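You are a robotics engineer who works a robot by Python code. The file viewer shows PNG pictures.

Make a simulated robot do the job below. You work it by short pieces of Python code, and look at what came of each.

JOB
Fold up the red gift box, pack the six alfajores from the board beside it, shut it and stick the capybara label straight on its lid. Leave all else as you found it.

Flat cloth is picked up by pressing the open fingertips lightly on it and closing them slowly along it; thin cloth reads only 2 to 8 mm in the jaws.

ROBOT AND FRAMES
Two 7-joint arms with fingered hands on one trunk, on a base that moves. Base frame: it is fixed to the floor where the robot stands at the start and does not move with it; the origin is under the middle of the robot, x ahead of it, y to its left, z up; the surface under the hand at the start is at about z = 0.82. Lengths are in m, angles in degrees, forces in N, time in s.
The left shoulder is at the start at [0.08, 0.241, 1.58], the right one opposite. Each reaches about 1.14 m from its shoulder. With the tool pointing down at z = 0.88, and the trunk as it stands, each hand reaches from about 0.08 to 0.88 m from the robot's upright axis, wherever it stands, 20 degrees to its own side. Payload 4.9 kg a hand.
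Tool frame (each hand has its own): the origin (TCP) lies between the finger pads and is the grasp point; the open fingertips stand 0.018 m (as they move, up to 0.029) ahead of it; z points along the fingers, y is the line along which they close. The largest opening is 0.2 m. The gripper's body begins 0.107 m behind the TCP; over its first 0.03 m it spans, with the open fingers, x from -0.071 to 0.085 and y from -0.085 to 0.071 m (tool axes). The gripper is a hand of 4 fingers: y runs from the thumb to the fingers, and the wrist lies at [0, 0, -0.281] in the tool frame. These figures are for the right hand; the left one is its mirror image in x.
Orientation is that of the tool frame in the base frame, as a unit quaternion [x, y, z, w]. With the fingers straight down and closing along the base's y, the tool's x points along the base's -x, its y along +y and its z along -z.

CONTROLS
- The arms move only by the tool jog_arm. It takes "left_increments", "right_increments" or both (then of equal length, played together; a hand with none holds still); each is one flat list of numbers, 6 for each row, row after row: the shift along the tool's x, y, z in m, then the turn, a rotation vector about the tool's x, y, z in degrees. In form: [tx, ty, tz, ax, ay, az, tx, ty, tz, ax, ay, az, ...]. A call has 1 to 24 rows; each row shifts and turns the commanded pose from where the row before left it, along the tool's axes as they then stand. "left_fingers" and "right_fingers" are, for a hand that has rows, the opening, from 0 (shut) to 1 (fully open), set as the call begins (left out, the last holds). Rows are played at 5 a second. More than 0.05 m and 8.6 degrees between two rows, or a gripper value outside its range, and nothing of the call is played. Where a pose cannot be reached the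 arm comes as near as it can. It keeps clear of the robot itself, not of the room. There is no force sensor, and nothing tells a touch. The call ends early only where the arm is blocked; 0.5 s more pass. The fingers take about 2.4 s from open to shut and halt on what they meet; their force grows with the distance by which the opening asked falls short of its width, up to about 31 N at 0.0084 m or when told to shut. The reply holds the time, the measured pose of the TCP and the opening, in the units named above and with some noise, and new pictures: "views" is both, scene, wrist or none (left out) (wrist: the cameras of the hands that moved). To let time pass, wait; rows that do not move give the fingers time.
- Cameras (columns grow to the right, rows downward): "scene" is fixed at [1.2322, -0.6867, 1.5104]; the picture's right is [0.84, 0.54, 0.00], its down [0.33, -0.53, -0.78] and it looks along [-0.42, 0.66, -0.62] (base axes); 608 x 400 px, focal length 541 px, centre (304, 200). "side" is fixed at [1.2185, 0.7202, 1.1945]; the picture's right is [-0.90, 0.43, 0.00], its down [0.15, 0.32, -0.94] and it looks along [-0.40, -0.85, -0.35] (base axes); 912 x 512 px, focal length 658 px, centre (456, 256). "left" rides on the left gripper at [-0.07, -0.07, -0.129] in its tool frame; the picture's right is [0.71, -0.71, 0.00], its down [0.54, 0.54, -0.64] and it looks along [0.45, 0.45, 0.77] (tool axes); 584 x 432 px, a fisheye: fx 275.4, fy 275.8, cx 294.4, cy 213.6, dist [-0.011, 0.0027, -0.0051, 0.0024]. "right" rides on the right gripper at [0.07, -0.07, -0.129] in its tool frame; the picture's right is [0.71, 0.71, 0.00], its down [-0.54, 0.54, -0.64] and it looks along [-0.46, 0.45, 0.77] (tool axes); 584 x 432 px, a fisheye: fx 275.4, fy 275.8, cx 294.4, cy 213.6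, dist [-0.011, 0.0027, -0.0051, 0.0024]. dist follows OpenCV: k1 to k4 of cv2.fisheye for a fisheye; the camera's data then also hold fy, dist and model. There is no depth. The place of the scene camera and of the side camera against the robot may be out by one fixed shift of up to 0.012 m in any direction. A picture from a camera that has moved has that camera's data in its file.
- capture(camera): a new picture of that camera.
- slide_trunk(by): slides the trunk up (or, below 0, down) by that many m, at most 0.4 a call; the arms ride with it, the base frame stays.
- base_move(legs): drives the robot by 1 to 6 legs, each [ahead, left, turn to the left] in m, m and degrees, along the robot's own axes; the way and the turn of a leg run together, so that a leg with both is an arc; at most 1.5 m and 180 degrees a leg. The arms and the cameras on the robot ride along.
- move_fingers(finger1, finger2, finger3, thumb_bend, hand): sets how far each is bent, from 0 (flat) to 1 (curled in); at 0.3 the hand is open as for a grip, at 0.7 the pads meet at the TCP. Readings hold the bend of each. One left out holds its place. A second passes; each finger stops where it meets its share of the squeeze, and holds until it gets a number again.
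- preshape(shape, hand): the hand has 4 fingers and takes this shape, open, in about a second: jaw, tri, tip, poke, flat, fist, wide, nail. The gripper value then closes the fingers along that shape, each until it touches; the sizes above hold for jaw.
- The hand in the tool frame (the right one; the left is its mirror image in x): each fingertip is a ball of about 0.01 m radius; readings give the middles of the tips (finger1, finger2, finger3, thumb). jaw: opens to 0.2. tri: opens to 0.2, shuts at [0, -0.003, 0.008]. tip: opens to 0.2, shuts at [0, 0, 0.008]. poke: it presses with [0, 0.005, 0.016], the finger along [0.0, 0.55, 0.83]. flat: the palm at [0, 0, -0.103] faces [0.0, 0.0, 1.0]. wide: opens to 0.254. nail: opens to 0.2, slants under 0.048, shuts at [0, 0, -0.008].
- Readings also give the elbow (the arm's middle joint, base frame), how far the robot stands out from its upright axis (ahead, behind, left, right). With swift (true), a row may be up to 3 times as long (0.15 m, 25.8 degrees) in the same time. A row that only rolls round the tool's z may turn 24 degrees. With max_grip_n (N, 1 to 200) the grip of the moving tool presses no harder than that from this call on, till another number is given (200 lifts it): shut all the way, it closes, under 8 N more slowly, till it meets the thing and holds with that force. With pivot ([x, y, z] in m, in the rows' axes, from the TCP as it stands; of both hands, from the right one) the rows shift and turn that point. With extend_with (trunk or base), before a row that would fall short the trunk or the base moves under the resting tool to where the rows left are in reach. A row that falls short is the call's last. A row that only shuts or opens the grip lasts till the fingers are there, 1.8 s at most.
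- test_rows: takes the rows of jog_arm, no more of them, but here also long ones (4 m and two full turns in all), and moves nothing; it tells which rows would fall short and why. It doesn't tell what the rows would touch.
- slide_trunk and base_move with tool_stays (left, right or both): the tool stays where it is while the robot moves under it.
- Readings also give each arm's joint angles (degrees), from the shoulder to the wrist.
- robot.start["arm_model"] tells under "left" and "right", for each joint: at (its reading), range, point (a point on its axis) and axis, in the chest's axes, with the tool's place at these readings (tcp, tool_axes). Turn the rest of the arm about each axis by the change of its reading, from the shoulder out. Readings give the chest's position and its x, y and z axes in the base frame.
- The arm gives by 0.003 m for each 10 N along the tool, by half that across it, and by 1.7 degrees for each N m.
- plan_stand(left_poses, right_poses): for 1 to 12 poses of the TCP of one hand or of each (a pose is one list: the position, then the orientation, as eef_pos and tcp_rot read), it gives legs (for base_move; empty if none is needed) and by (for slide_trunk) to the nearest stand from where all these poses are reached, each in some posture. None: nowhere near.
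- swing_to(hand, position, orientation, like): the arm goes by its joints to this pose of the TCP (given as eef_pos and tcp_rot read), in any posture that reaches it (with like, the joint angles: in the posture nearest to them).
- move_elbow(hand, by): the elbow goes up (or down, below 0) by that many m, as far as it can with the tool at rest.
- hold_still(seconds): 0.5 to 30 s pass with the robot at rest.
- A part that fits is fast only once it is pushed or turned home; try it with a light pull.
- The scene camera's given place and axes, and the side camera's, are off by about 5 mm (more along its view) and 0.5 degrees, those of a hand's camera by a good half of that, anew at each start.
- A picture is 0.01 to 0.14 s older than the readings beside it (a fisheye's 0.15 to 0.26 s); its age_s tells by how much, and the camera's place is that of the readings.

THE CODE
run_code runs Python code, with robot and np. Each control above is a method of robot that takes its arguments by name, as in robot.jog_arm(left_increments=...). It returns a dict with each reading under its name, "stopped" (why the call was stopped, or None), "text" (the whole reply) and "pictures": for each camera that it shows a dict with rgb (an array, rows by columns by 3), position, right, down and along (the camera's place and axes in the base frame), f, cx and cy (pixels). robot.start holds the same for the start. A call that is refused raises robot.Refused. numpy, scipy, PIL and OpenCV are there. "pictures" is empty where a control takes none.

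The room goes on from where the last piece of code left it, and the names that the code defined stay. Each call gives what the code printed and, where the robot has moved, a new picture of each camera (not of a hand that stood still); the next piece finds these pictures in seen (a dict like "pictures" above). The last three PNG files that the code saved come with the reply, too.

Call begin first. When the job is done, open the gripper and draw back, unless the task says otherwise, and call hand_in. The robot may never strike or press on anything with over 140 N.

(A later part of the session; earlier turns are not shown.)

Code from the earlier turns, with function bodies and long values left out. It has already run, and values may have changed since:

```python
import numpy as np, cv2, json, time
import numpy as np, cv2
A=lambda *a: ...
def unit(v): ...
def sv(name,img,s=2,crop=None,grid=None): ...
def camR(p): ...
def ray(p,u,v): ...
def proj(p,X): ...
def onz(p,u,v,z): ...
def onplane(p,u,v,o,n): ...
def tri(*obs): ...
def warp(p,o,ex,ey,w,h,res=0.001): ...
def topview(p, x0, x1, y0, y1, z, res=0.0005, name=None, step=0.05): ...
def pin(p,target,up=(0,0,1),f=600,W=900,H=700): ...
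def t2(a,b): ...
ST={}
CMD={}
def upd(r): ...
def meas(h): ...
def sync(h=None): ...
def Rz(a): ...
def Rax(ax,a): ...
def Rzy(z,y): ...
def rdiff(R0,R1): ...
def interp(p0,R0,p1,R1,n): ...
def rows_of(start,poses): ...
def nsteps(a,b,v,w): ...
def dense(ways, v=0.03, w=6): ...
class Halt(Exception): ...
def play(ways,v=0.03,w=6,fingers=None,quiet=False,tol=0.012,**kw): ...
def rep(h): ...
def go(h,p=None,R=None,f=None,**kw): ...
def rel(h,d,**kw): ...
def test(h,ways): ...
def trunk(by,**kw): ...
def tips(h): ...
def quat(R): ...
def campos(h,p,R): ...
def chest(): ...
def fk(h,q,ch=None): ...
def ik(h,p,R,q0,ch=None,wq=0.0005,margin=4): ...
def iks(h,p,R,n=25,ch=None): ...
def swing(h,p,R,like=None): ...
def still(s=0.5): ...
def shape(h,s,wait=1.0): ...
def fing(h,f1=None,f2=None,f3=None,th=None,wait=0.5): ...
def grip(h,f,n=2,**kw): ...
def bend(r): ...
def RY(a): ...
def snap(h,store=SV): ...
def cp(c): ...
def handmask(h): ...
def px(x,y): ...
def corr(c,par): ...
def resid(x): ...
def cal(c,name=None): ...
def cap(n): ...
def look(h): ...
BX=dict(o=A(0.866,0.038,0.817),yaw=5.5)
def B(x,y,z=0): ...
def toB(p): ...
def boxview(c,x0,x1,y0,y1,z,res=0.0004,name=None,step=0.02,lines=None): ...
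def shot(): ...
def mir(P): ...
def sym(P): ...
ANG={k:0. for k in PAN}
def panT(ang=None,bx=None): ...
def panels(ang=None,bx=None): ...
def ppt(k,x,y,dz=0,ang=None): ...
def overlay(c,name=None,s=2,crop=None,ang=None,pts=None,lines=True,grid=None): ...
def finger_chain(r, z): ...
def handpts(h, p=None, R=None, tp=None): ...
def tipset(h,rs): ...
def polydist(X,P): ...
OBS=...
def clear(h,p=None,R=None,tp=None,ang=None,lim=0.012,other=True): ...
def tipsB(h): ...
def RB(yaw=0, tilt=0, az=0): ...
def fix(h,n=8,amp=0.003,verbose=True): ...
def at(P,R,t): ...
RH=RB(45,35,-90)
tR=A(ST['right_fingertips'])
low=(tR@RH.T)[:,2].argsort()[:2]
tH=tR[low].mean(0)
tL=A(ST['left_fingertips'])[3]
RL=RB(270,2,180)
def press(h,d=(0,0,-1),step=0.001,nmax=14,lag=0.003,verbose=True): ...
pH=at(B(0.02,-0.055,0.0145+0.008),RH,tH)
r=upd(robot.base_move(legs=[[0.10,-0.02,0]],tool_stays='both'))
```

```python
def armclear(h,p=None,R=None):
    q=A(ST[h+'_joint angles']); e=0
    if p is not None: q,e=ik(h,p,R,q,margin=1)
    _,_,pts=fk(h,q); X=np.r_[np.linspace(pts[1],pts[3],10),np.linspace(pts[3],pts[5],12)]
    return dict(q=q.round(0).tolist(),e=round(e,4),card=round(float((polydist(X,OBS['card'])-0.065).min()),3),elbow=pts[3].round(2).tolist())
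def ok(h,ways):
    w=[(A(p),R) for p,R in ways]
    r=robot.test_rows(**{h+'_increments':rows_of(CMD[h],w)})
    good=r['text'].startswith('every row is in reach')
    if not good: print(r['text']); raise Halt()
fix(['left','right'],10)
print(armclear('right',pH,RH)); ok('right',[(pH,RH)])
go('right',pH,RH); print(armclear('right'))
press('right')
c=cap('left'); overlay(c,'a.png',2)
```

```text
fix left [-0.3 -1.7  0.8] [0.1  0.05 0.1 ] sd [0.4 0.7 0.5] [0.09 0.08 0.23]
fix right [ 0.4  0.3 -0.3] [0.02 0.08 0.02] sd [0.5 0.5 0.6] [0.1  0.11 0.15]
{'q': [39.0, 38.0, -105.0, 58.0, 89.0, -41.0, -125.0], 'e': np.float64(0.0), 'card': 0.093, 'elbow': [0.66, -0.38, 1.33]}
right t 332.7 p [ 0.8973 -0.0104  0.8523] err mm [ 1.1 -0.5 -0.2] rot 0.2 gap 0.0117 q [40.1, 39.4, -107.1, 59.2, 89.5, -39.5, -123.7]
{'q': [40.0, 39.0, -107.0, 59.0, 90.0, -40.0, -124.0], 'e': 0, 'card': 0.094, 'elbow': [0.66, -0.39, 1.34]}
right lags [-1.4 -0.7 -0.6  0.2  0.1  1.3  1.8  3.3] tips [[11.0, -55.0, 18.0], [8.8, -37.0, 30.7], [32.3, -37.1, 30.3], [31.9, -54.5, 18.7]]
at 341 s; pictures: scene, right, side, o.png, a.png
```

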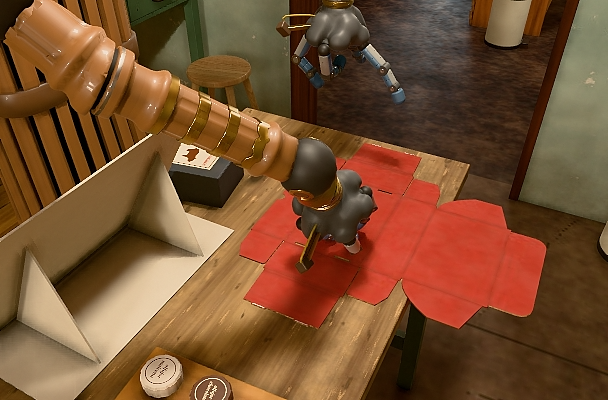

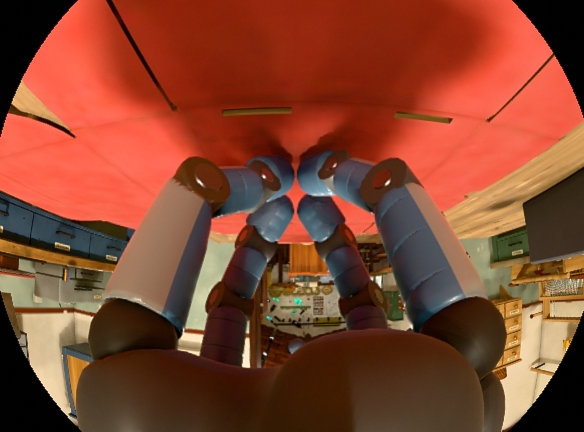

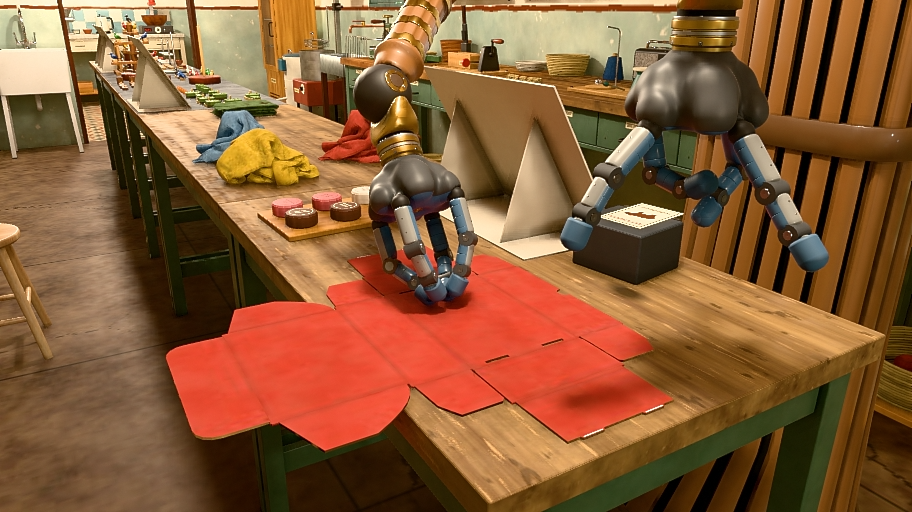

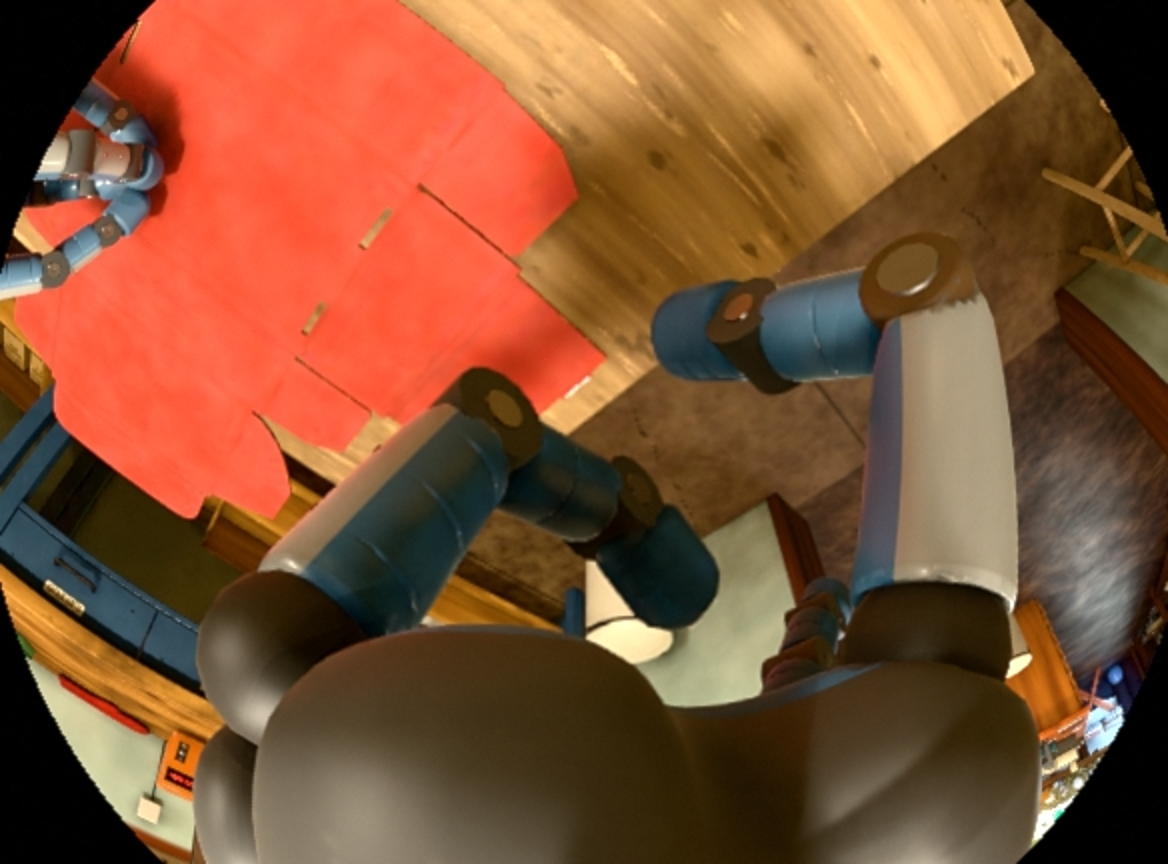

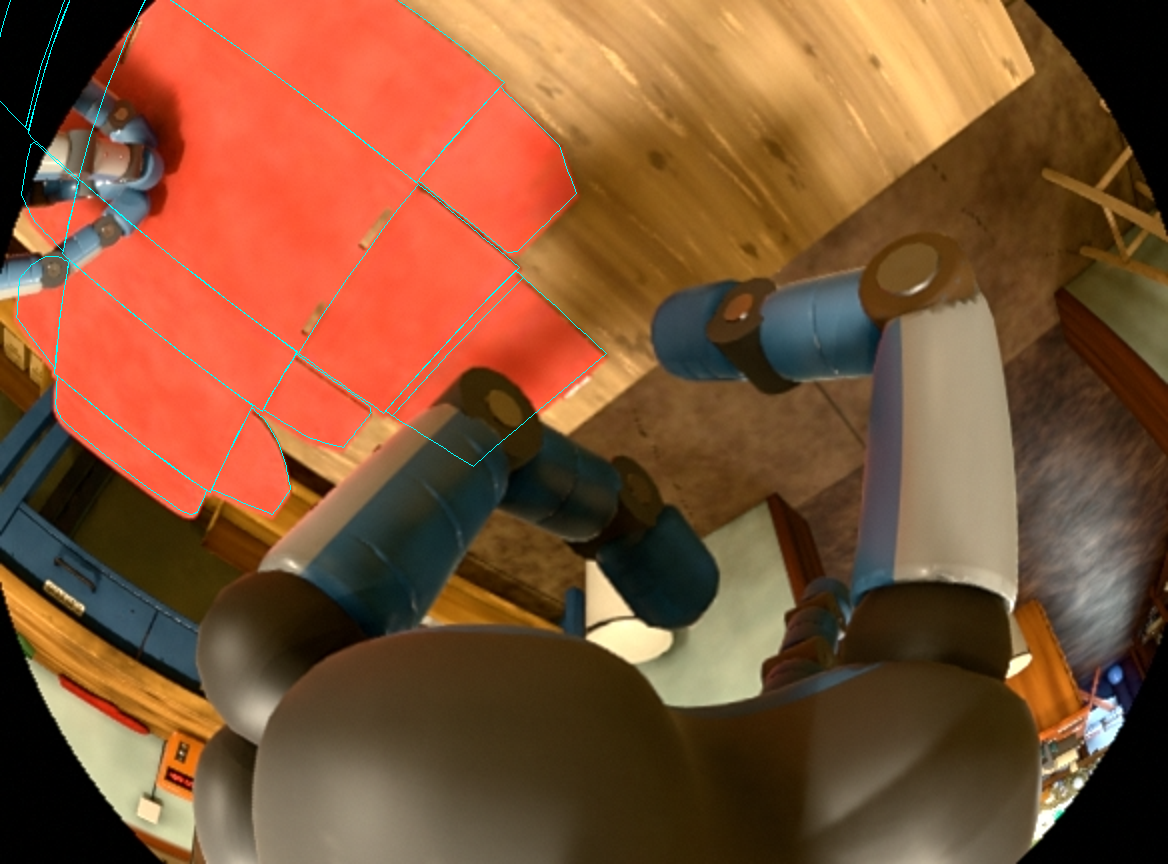

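```python
src=open('/workdir/lib.py').read().replace("im.save(name); return im\ndef camR","(im.save(name) if name else None); return im\ndef camR")
open('/workdir/lib.py','w').write(src); exec(src)
src=open('/workdir/lib4.py').read().replace("sv('/tmp/o.png',","sv(None,")
open('/workdir/lib4.py','w').write(src); exec(src)
tL=A(ST['left_fingertips'])[3]
pL=at(B(-0.170,0.068,0.024),RL,tL)
ok('left',[(pL+[0,0,0.08],RL),(pL,RL)]); print(clear('left',pL,RL))
play({'left':[(pL+[0,0,0.08],RL),(pL,RL)]},v=0.02)
press('left',lag=0.0015)
c=cap('left'); overlay(c,'a.png',2,lines=False)
overlay(cap('side'),'b.png',4,crop=(480,180,780,380),lines=False)
```

```text
{}
left t 344.3 p [0.7316 0.0934 0.8343] err mm [ 2.3 -0.3 -0.2] rot 0.2 gap 0.0501 q [65.7, 25.8, -124.1, 86.2, 20.5, -71.3, 54.5]
left lags [-0.4 -0.9 -1.3 -1.4 -1.4 -0.4 -0.9 -1.6 -1.1  0.3 -0.6  0.2  2. ] tips [[-137.3, 95.1, 64.1], [3.2, 68.9, 19.3], [-135.7, 213.5, 18.5], [-167.2, 68.8, 14.8]]
at 358 s; pictures: scene, left, side, a.png, b.png
```

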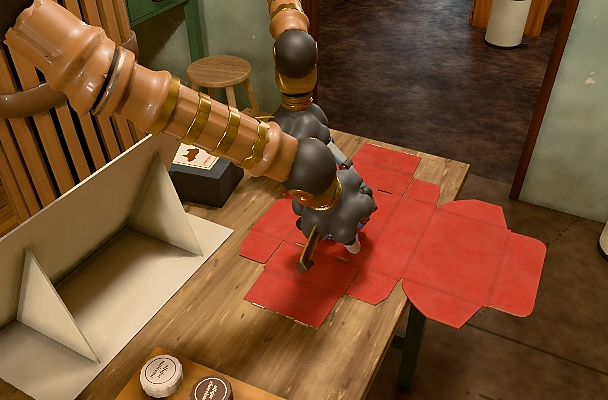

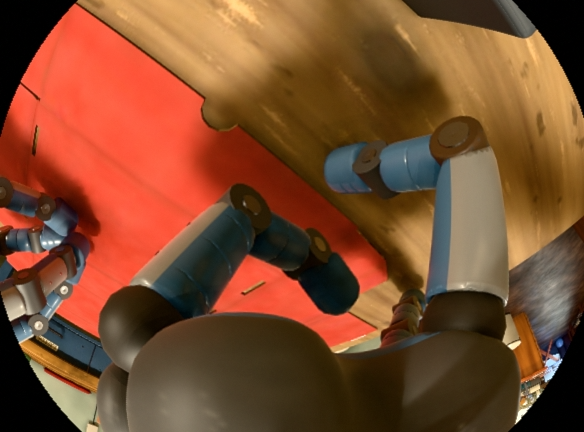

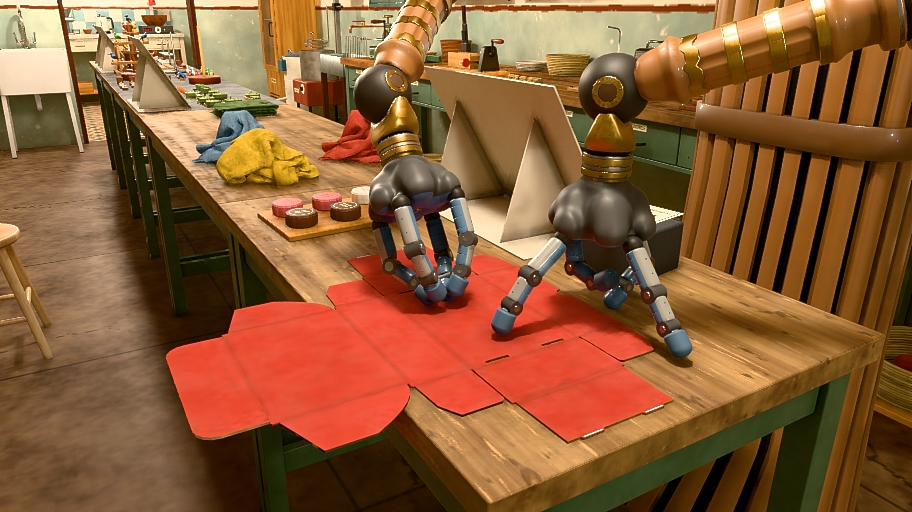

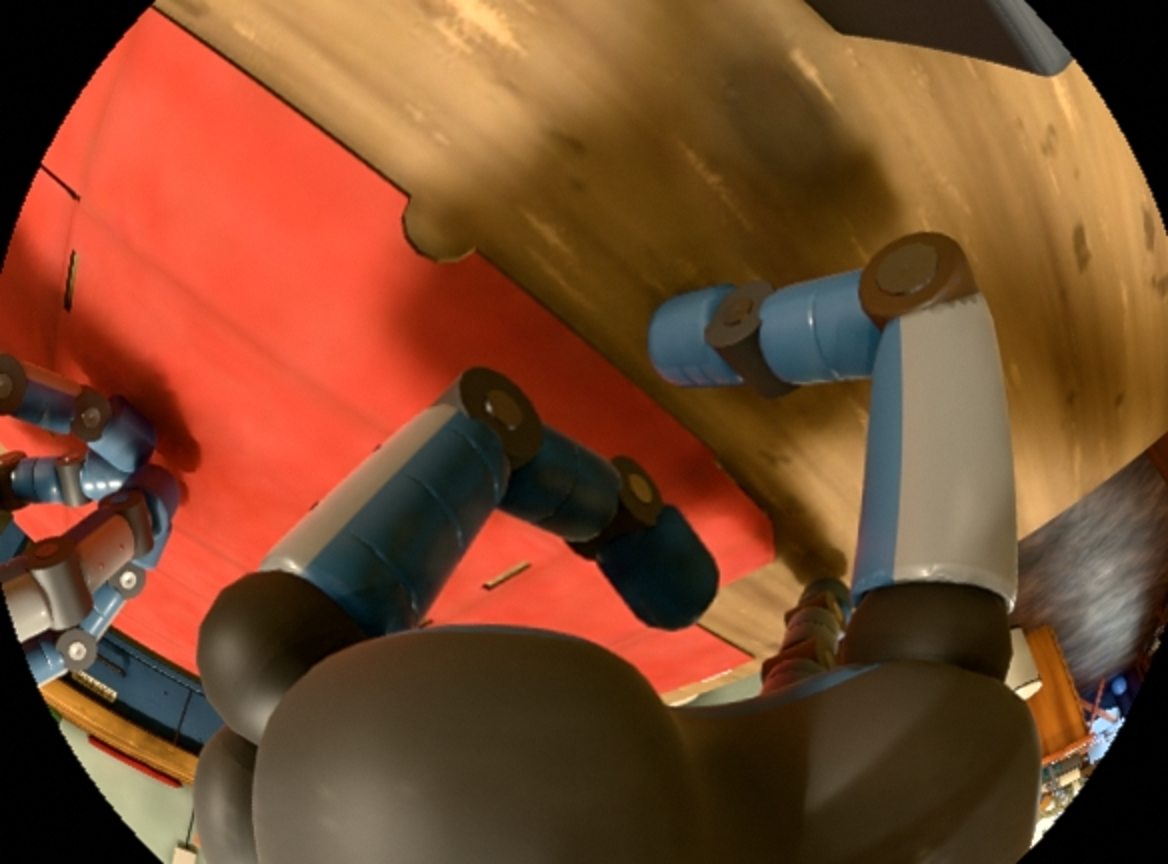

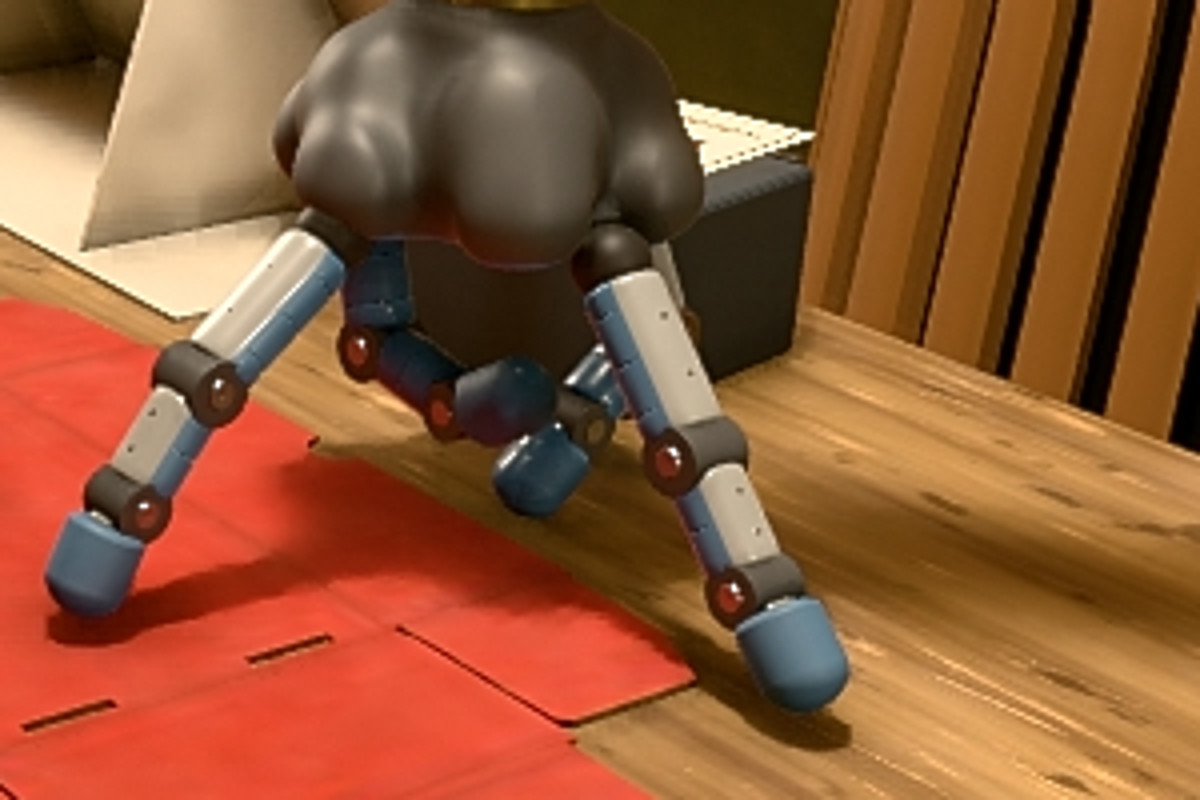

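```python
def dB(x,y,z): return Rz(BX['yaw'])@A(x,y,z)
ims=[]
for i in range(6):
    rel('left',dB(0.004,0,0),v=0.002,quiet=True); still()
    print(((meas('left')[0]-CMD['left'][0])@Rz(BX['yaw'])*1000).round(1),tipsB('left')[3].round(1),ST['left_fingertips'][3])
    ims.append(cap('left')['rgb'][60:280,180:440])
sv('a.png',np.vstack([np.hstack(ims[0:3]),np.hstack(ims[3:6])]),2)
overlay(cap('side'),'b.png',4,crop=(480,180,780,380),lines=False)
```

```text
[-0.   0.3  0.9] [-165.7   68.5   14.2] [-0.0004, -0.0331, -0.0098]
[ 0.  -0.1  1.1] [-161.6   68.    14.5] [-0.0004, -0.0331, -0.0098]
[ 0.3 -0.6  0.7] [-157.3   67.5   13.9] [-0.0004, -0.0331, -0.0098]
[ 0.7 -1.   0.9] [-153.    67.2   14.1] [-0.0004, -0.0331, -0.0098]
[-0.1  0.   2.9] [-151.5   69.2   15.5] [0.0006, -0.0349, -0.0091]
[-1.4 -0.8  1.5] [-148.7   67.7   12.8] [-0.0001, -0.0349, -0.0076]
at 365 s; pictures: scene, left, side, a.png, b.png
```

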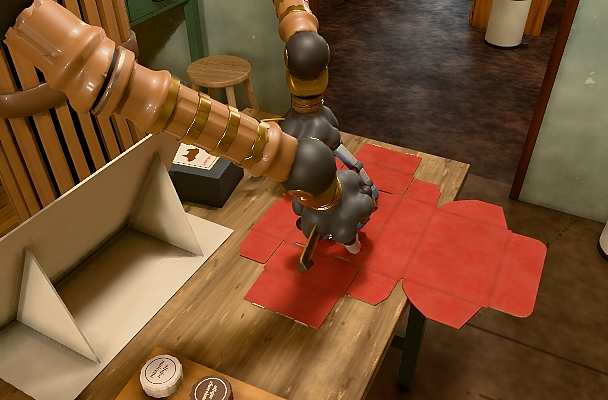

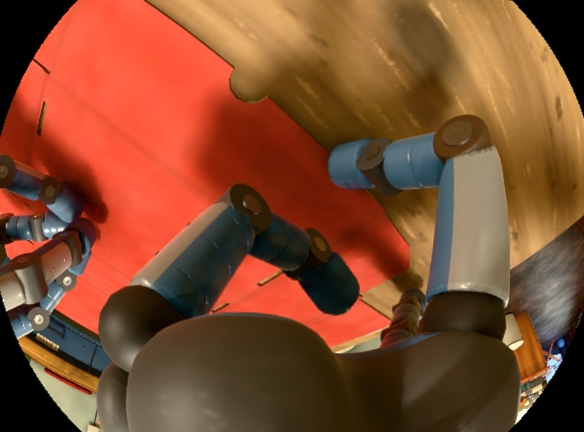

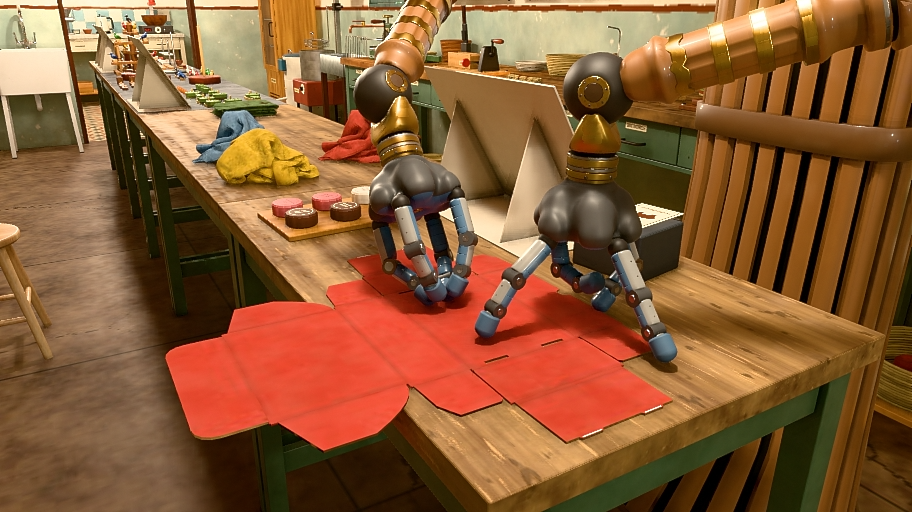

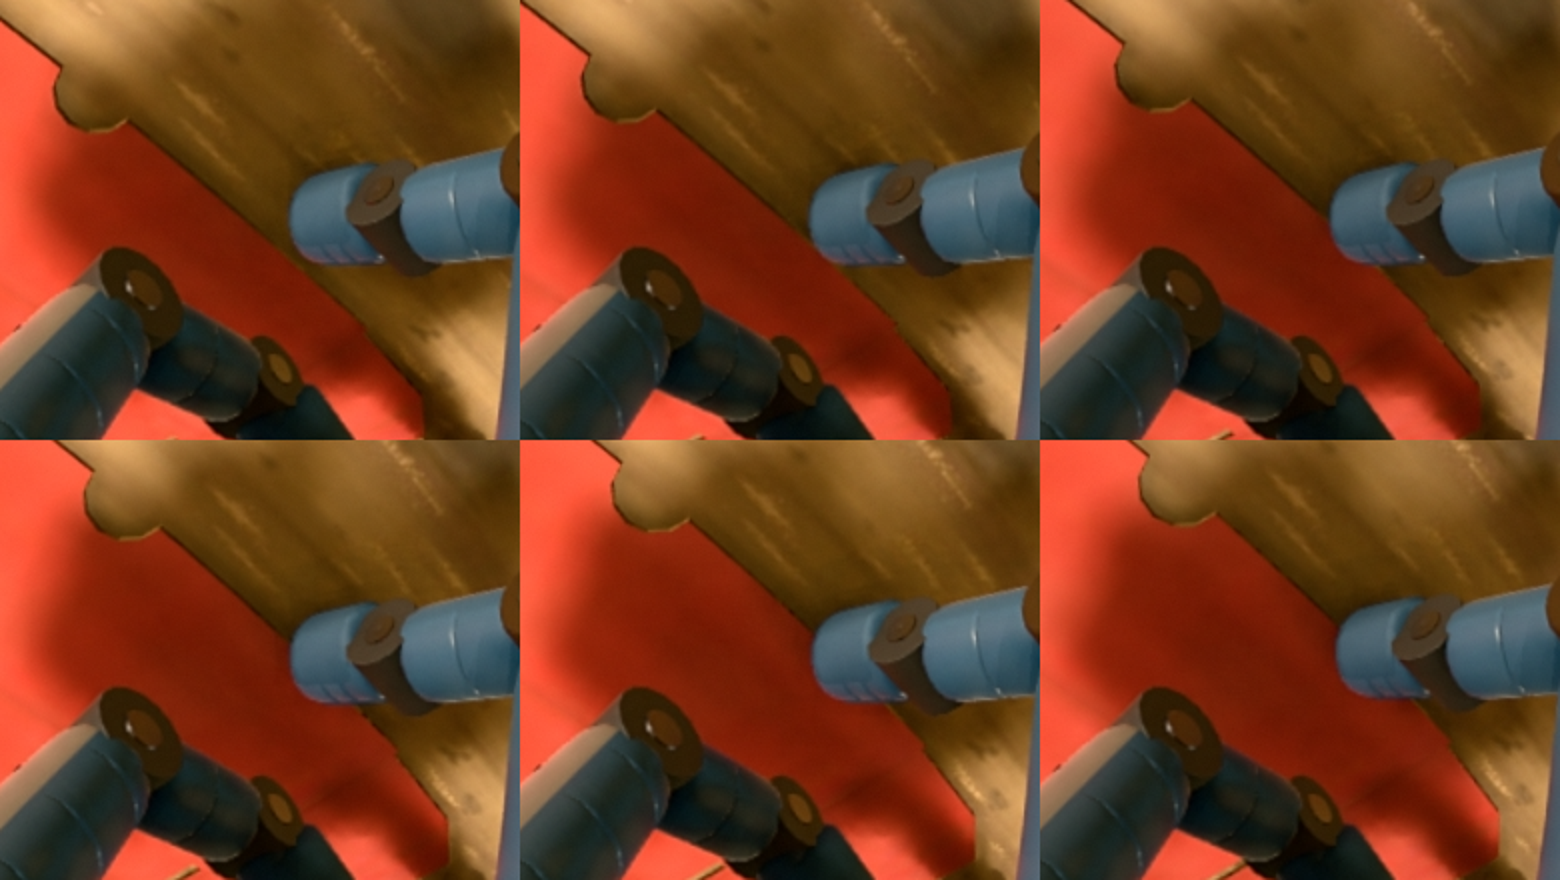

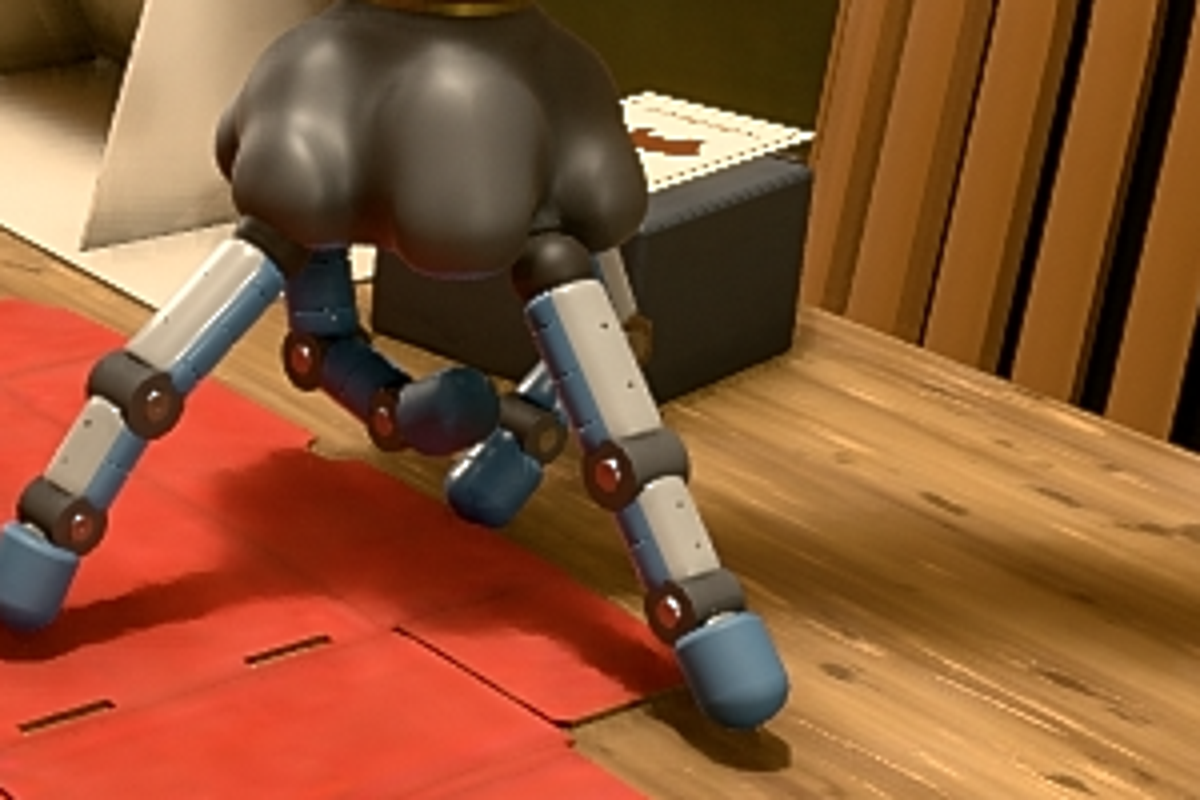

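```python
ims=[];im2=[]
for i in range(6):
    rel('left',dB(0.0005,0,0.002),v=0.001,quiet=True); still()
    print(((meas('left')[0]-CMD['left'][0])@Rz(BX['yaw'])*1000).round(1),tipsB('left')[3].round(1),ST['left_fingertips'][3])
    ims.append(cap('left')['rgb'][60:280,180:440]); im2.append(cap('side')['rgb'][260:370,540:680])
sv('a.png',np.vstack([np.hstack(ims[0:3]),np.hstack(ims[3:6])]),2)
sv('b.png',np.vstack([np.hstack(im2[0:3]),np.hstack(im2[3:6])]),4)
```

```text
[-0.  -0.8  1.6] [-148.6   66.9   15.4] [-0.0009, -0.0366, -0.0083]
[ 0.4 -0.8  0.1] [-147.7   67.9   14.1] [0.0001, -0.0366, -0.0065]
[ 1.8  1.4 -0.6] [-145.8   70.2   15.2] [0.0001, -0.0366, -0.0065]
[-0.3 -0.8 -0.5] [-147.4   67.8   17.2] [0.0001, -0.0366, -0.0065]
[1.7 0.1 0.6] [-142.3   68.7   21.7] [-0.0001, -0.034, -0.0078]
[ 3.8  0.7 -0.9] [-139.7   69.2   22.2] [-0.0001, -0.034, -0.0078]
at 373 s; pictures: scene, left, side, a.png, b.png
```

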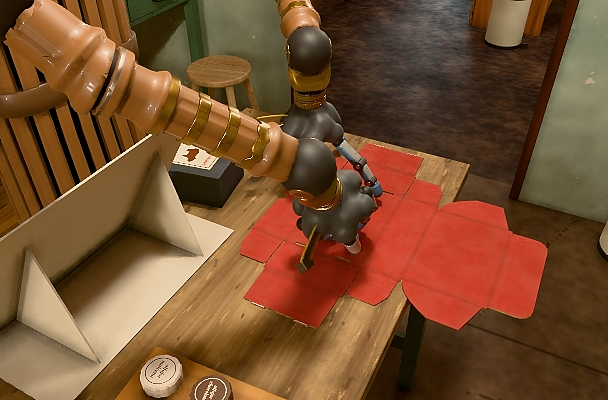

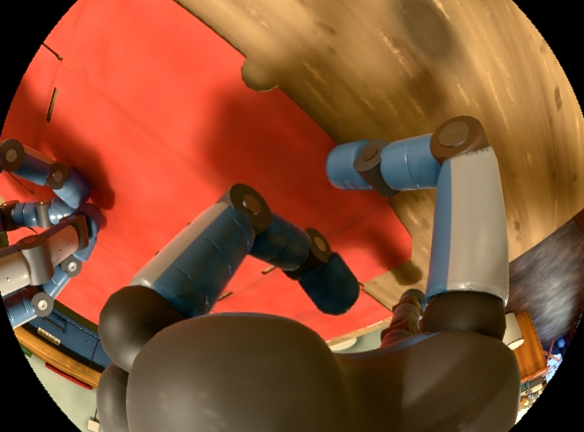

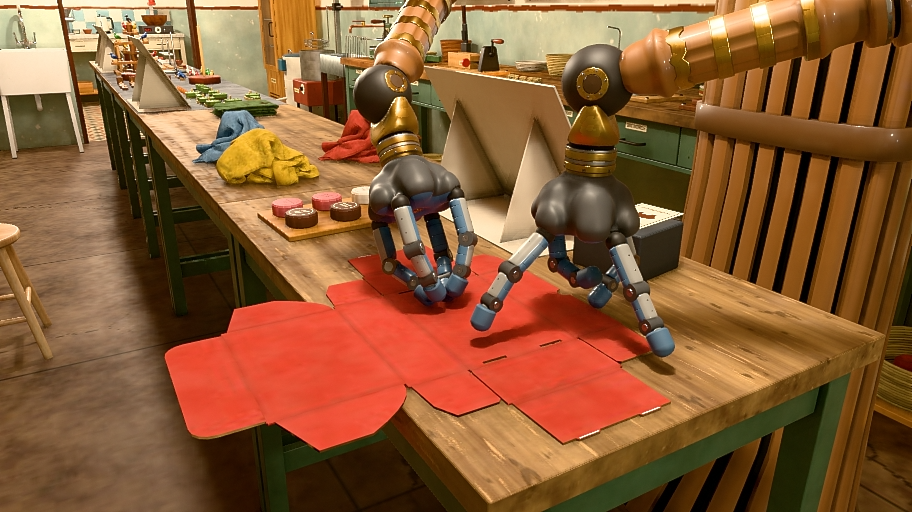

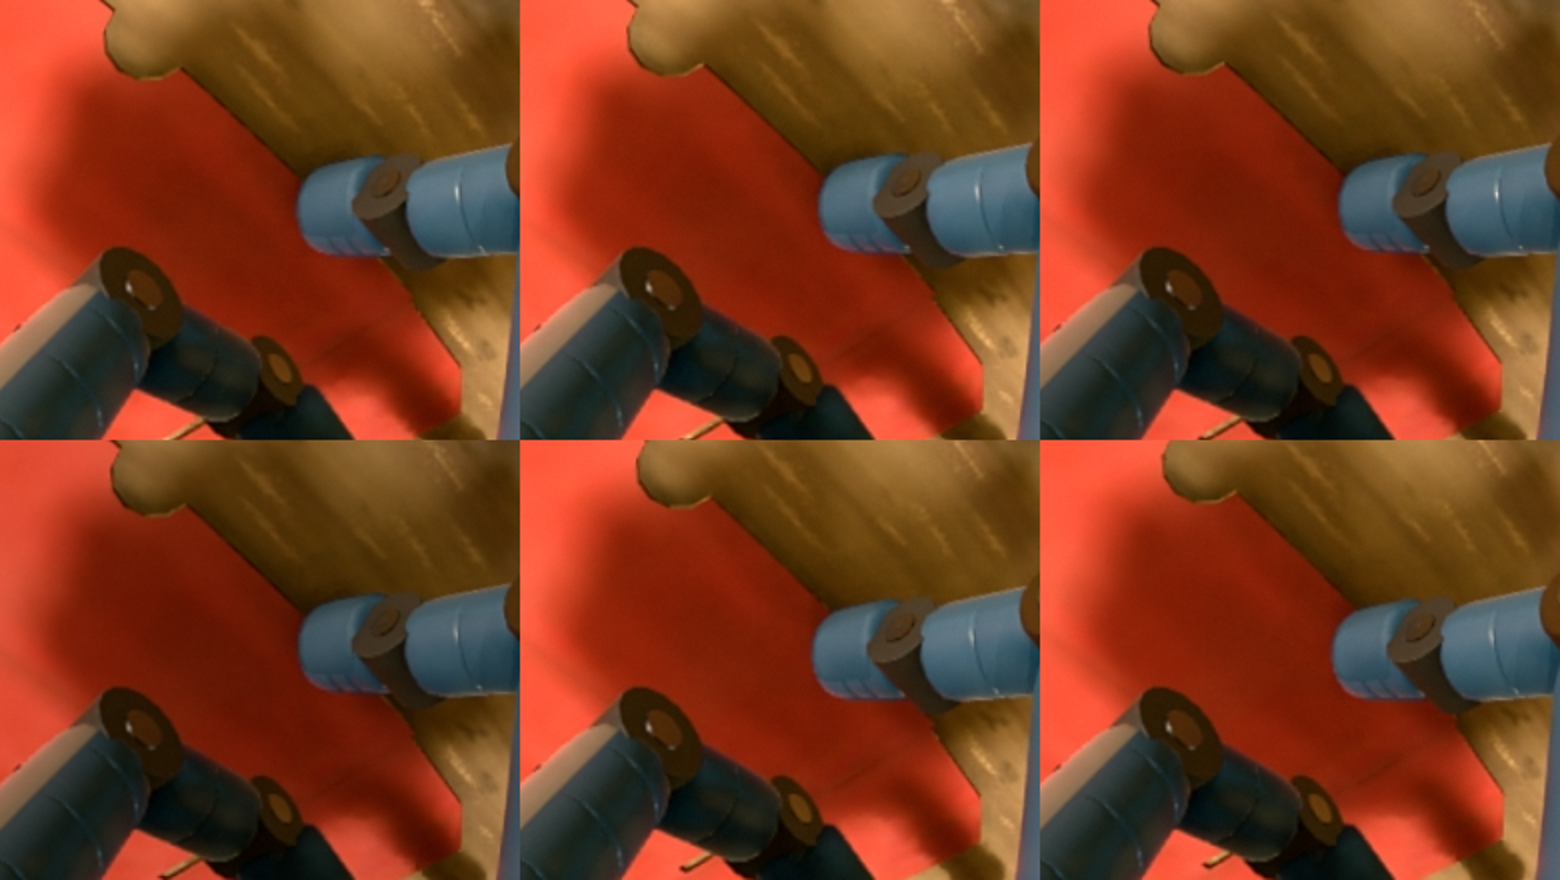

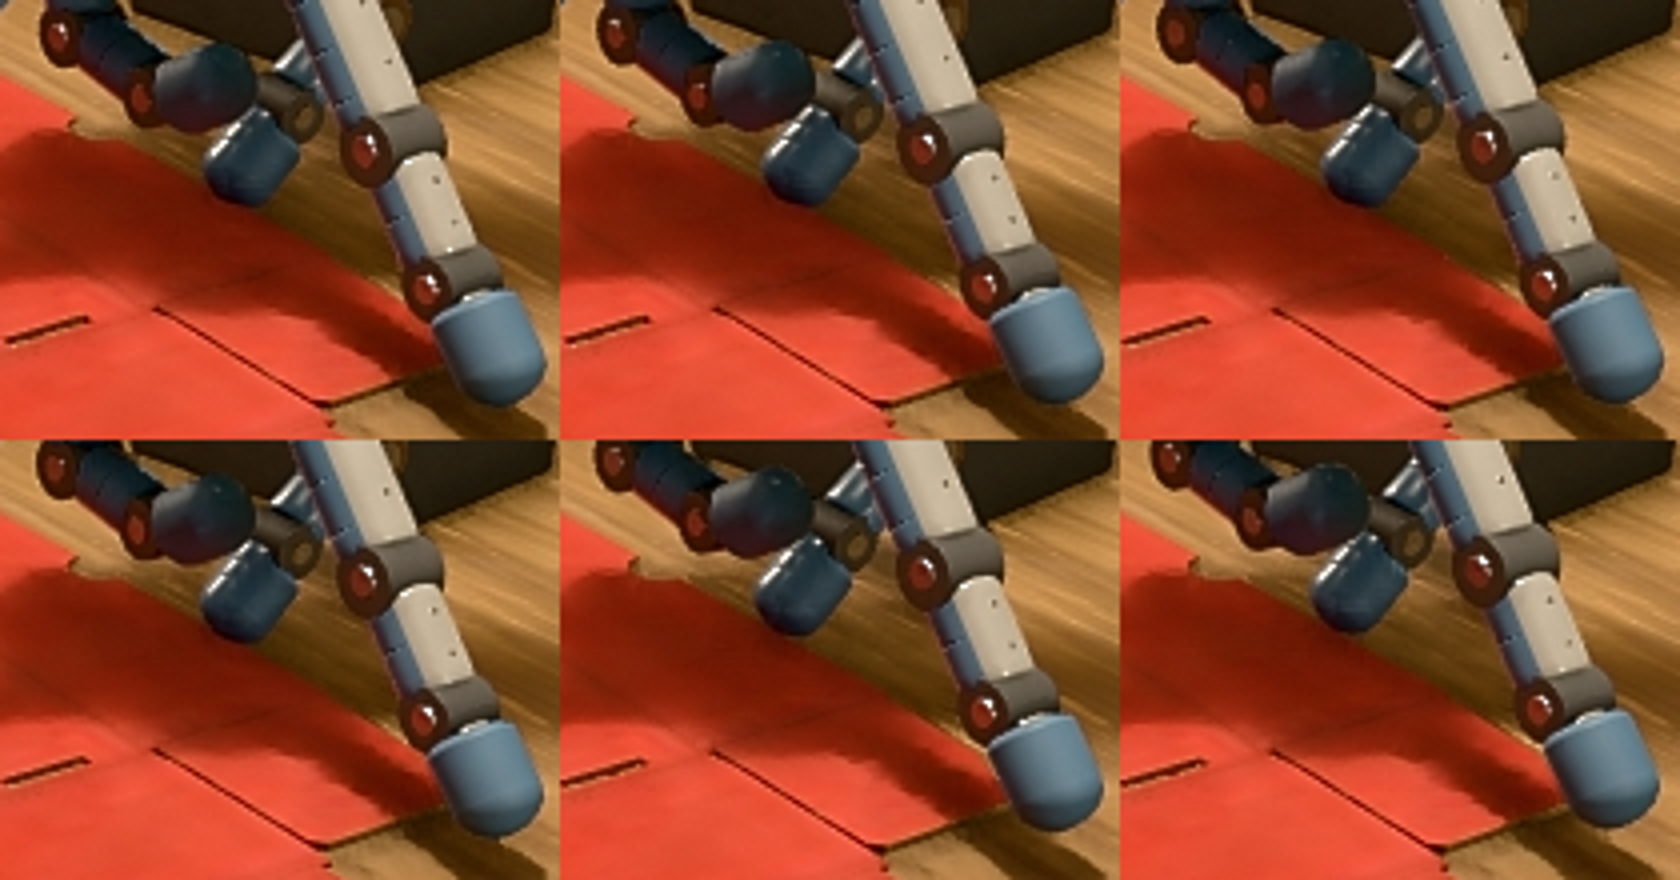

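```python
open('/workdir/lib5.py','w').write('''
def redness(c):
    im=c['rgb'].astype(np.float32); return (im[...,0]-im[...,1]*1.0)/(im[...,0]+im[...,1]+10)
def redmask(c):
    im=c['rgb'].astype(np.float32); return (im[...,0]>1.9*im[...,1])&(im[...,0]>45)&(im[...,2]>0.45*im[...,1])
def silhouette(c,ang=None,bx=None,ss=3):
    H,W=c['rgb'].shape[:2]; m=np.zeros((H*ss,W*ss),np.uint8)
    for k,P in panels(ang,bx).items():
        Q=np.concatenate([np.linspace(P[i],P[(i+1)%len(P)],7)[:-1] for i in range(len(P))])
        uv=(proj(c,Q)+.5)*ss-.5
        cv2.fillPoly(m,[np.round(np.clip(uv,-1e4,1e4)*16).astype(np.int32)],255,shift=4)
    return cv2.resize(m,(W,H),interpolation=cv2.INTER_AREA).astype(np.float32)/255
def occl(c,grow=1.35):
    H,W=c['rgb'].shape[:2]; m=np.zeros((H,W),np.uint8)
    for h in ('left','right'):
        X,r=handpts(h); _,_,pts=fk(h,ST[h+'_joint angles'])
        X=np.r_[X,np.linspace(pts[3],pts[5],12),np.linspace(pts[1],pts[3],8)]; r=np.r_[r,[.055]*12,[.07]*8]
        for x,rr in zip(X,r):
            v=x-c['position']; d=np.linalg.norm(v)
            if v@c['along']<0.01 or d<rr*grow*1.05: continue
            u=proj(c,x); cv2.circle(m,(int(np.clip(u[0],-9999,9999)),int(np.clip(u[1],-9999,9999))),int(c['f']*np.arcsin(min(1,rr*grow/d))*(1.15 if c.get('model') else 1.05))+2,1,-1)
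    if c.get('model'):
        yy,xx=np.mgrid[:H,:W]; m[np.hypot(xx-294,yy-213)>285]=1; m[330:]=1
    return m>0
def fitbox(cs,keys=(),pose=True,verbose=True,apply=True):
    from scipy.optimize import minimize
    dat=[]
    for c in cs:
        m=redmask(c).astype(np.float32); near=cv2.dilate((silhouette(c,ss=1)>0).astype(np.uint8),np.ones((61,61)))>0
        dat.append((c,m,near&~c.get('occ',occl(c))))
    def mk(x):
        bx=dict(o=BX['o']+A(x[0],x[1],0)*0.001*pose,yaw=BX['yaw']+x[2]*0.3*pose)
        return {k:ANG[k]+x[3+i] for i,k in enumerate(keys)},bx
    def cost(x):
        ang,bx=mk(x); return sum(np.abs(silhouette(c,ang,bx,2)-m)[w].sum() for c,m,w in dat)
    n=3+len(keys); x=np.zeros(n); best=cost(x); c0=best
    for st in [8,4,2,1,0.5]:
        imp=True
        while imp:
            imp=False
            for i in range(0 if pose else 3,n):
                for s in (st,-st):
                    y=x.copy(); y[i]+=s; v=cost(y)
                    if v<best-0.01: best=v; x=y; imp=True; break
    ang,bx=mk(x)
    if verbose: print('fit cost %.0f->%.0f'%(c0,best),'shift mm',x[:2],'o',bx['o'],'yaw %.2f'%bx['yaw'],ang)
    if apply: BX.update(bx); ANG.update(ang)
    return ang,bx
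def both(name='a.png',cs=None,lines=True,pts=None):
    cs=cs or [cap('scene'),cap('side')]; out=[]
    for c in cs:
        u,v=proj(c,B(0.03,0,0.07)); H,W=c['rgb'].shape[:2]
        w,h=(130,115) if c['hand']=='scene' else (240,190)
        x0=int(np.clip(u-w,0,W-2*w)); y0=int(np.clip(v-h,0,H-2*h))
        out.append(np.array(overlay(c,None,760/(2*h),(x0,y0,x0+2*w,y0+2*h),lines=lines,pts=pts))[:755])
    sv(name,np.hstack(out),1); return cs
''')
exec(open('/workdir/lib5.py').read())
rel('left',dB(-0.03,0,0.05)); 
t0=time.time(); cs=[cap('scene'),cap('side')]; fitbox(cs); print(time.time()-t0); both('a.png',cs)
shape('left','nail',2.5); grip('left',0.24,12); still(1); print(ST['left_shape'],ST['left_fingertips'])
```

```text
left t 374.0 p [0.728  0.0948 0.883 ] err mm [ 1.7  1.4 -0.5] rot 0.5 gap 0.05 q [68.7, 28.8, -126.7, 95.3, 21.2, -76.6, 56.8]
fit cost 9551->8442 shift mm [1.5 0. ] o [0.873  0.0385 0.817 ] yaw 4.90 {}
4.638491153717041
nail [[-0.1448, 0.0002, -0.0116], [0.0, 0.0344, -0.0079], [0.1459, -0.0007, -0.0121], [0.0002, -0.0336, -0.0079]]
at 384 s; pictures: scene, left, side, a.png
```

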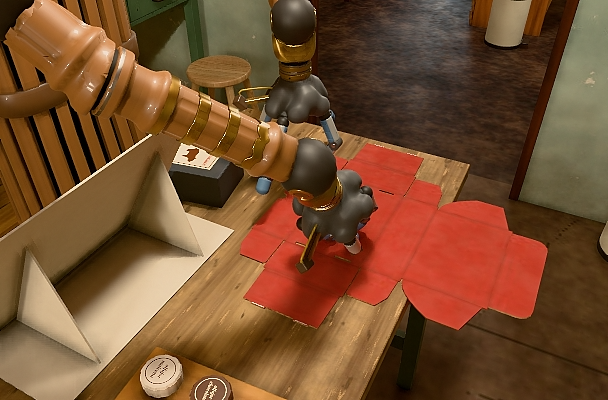

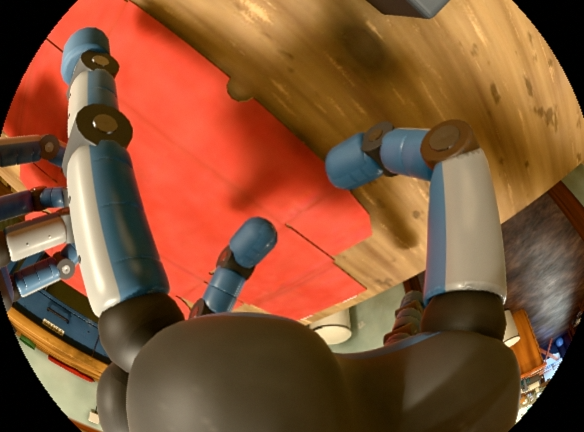

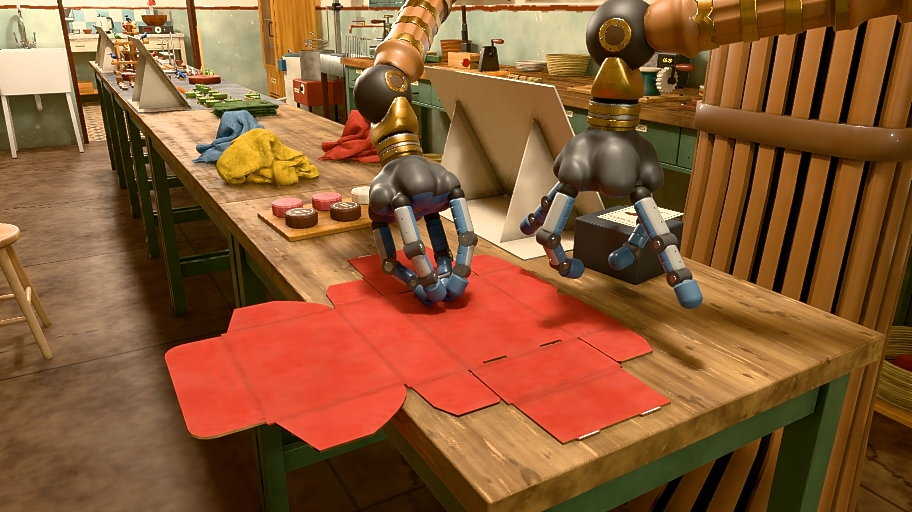

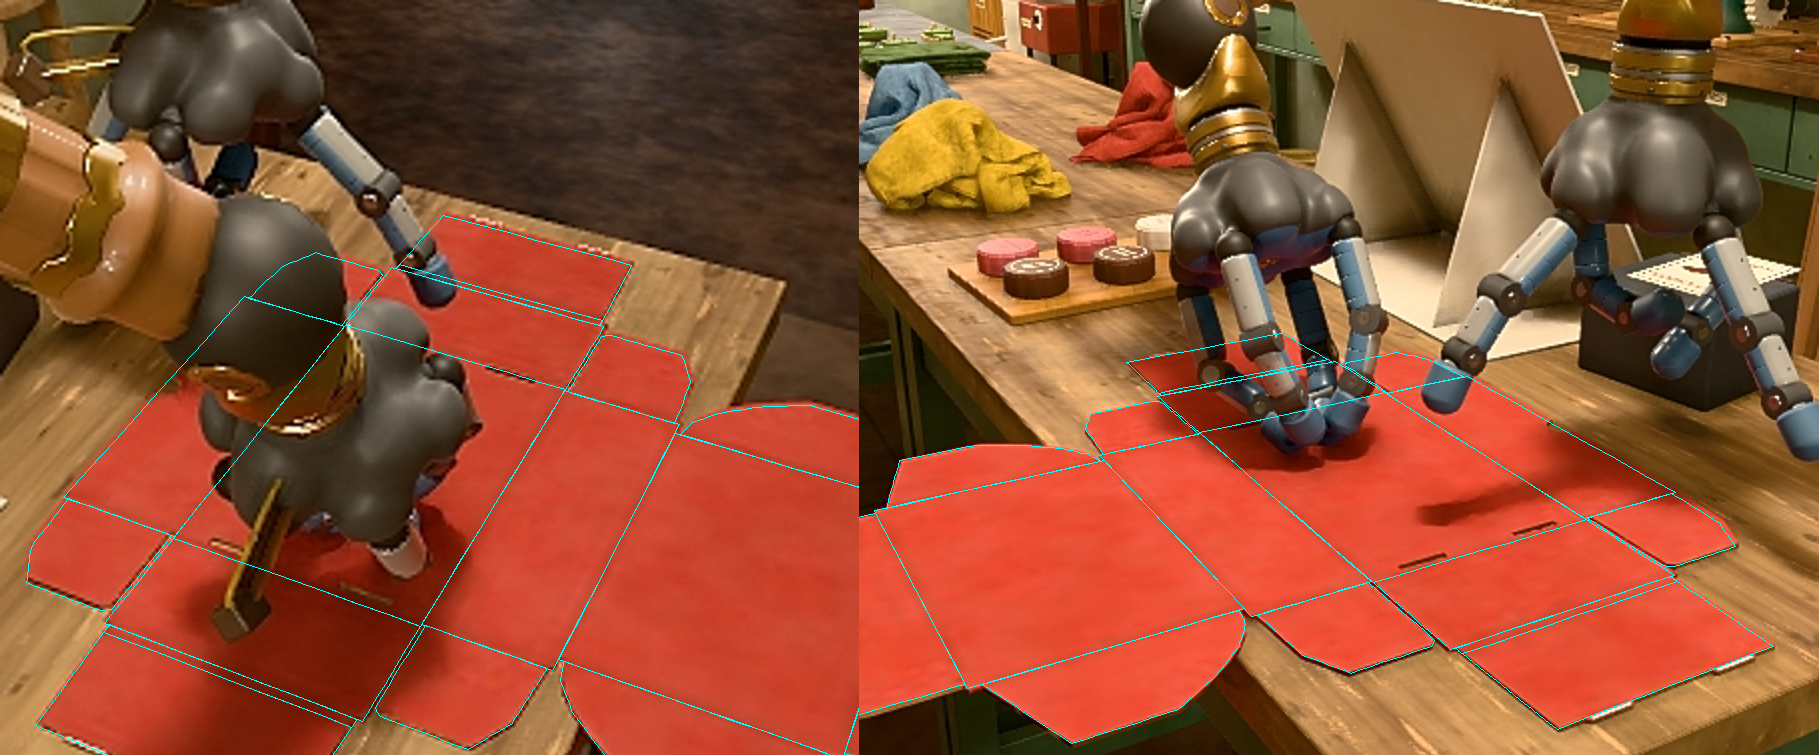

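```python
RL=RB(270,3,180); tL=A(ST['left_fingertips'])[3]
pL=at(B(-0.166,0.05,0.019),RL,tL)
print(clear('left',pL,RL))
play({'left':[(pL+[0,0,0.03],RL),(pL,RL)]},v=0.02)
press('left',lag=0.0022); print(ST['left_fingertips'])
ims=[];im2=[]
def st3():
    print(((meas('left')[0]-CMD['left'][0])@Rz(BX['yaw'])*1000).round(1),tipsB('left')[3].round(1),ST['left_fingertips'][3],tipsB('left')[1].round(1))
for i in range(6):
    rel('left',dB(0.003,0,0),v=0.0015,quiet=True); still(); st3()
    ims.append(cap('left')['rgb'][60:280,180:440]); im2.append(cap('side')['rgb'][260:370,540:680])
sv('a.png',np.vstack([np.hstack(ims[0:3]),np.hstack(ims[3:6])]),2)
sv('b.png',np.vstack([np.hstack(im2[0:3]),np.hstack(im2[3:6])]),4)
```

```text
{'F': (10.6, 25), 'table': (8.5, 51)}
left t 385.0 p [0.7407 0.0772 0.8296] err mm [ 3.5  0.3 -0.3] rot 0.1 gap 0.0485 q [63.9, 23.3, -121.6, 84.2, 18.1, -70.8, 53.3]
left lags [-0.4 -1.1 -0.4 -0.6 -1.  -1.  -0.3  1.6  1.5  2.2] tips [[-129.2, -93.7, 16.6], [-96.0, 51.5, 14.1], [-130.4, 197.0, 17.3], [-163.3, 51.5, 11.7]]
[[-0.1448, 0.0002, -0.0116], [0.0004, 0.0334, -0.0074], [0.1459, -0.0007, -0.0121], [0.0005, -0.034, -0.0082]]
[0.5 0.5 4.3] [-162.    50.1   12.9] [-0.0003, -0.0332, -0.0073] [-94.7  50.4  17. ]
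[ 0.5 -0.   3.3] [-158.7   49.8   11.4] [0.0, -0.0328, -0.0067] [-91.9  50.4  15. ]
[-0.8  0.4  3.7] [-156.8   50.6   12.6] [0.0003, -0.0327, -0.0074] [-91.3  50.1  16.5]
[ 0.9 -1.   3.6] [-153.7   49.1   12. ] [0.0002, -0.0343, -0.0069] [-85.4  49.3  16.3]
[-2.  -1.   3.7] [-154.   49.   11.] [0.0002, -0.0348, -0.0058] [-84.   48.6  15.7]
[-0.6 -0.6  4.5] [-147.5   49.2   13.1] [-0.0002, -0.0327, -0.007] [-82.1  48.7  17.1]
at 404 s; pictures: scene, left, side, a.png, b.png
```

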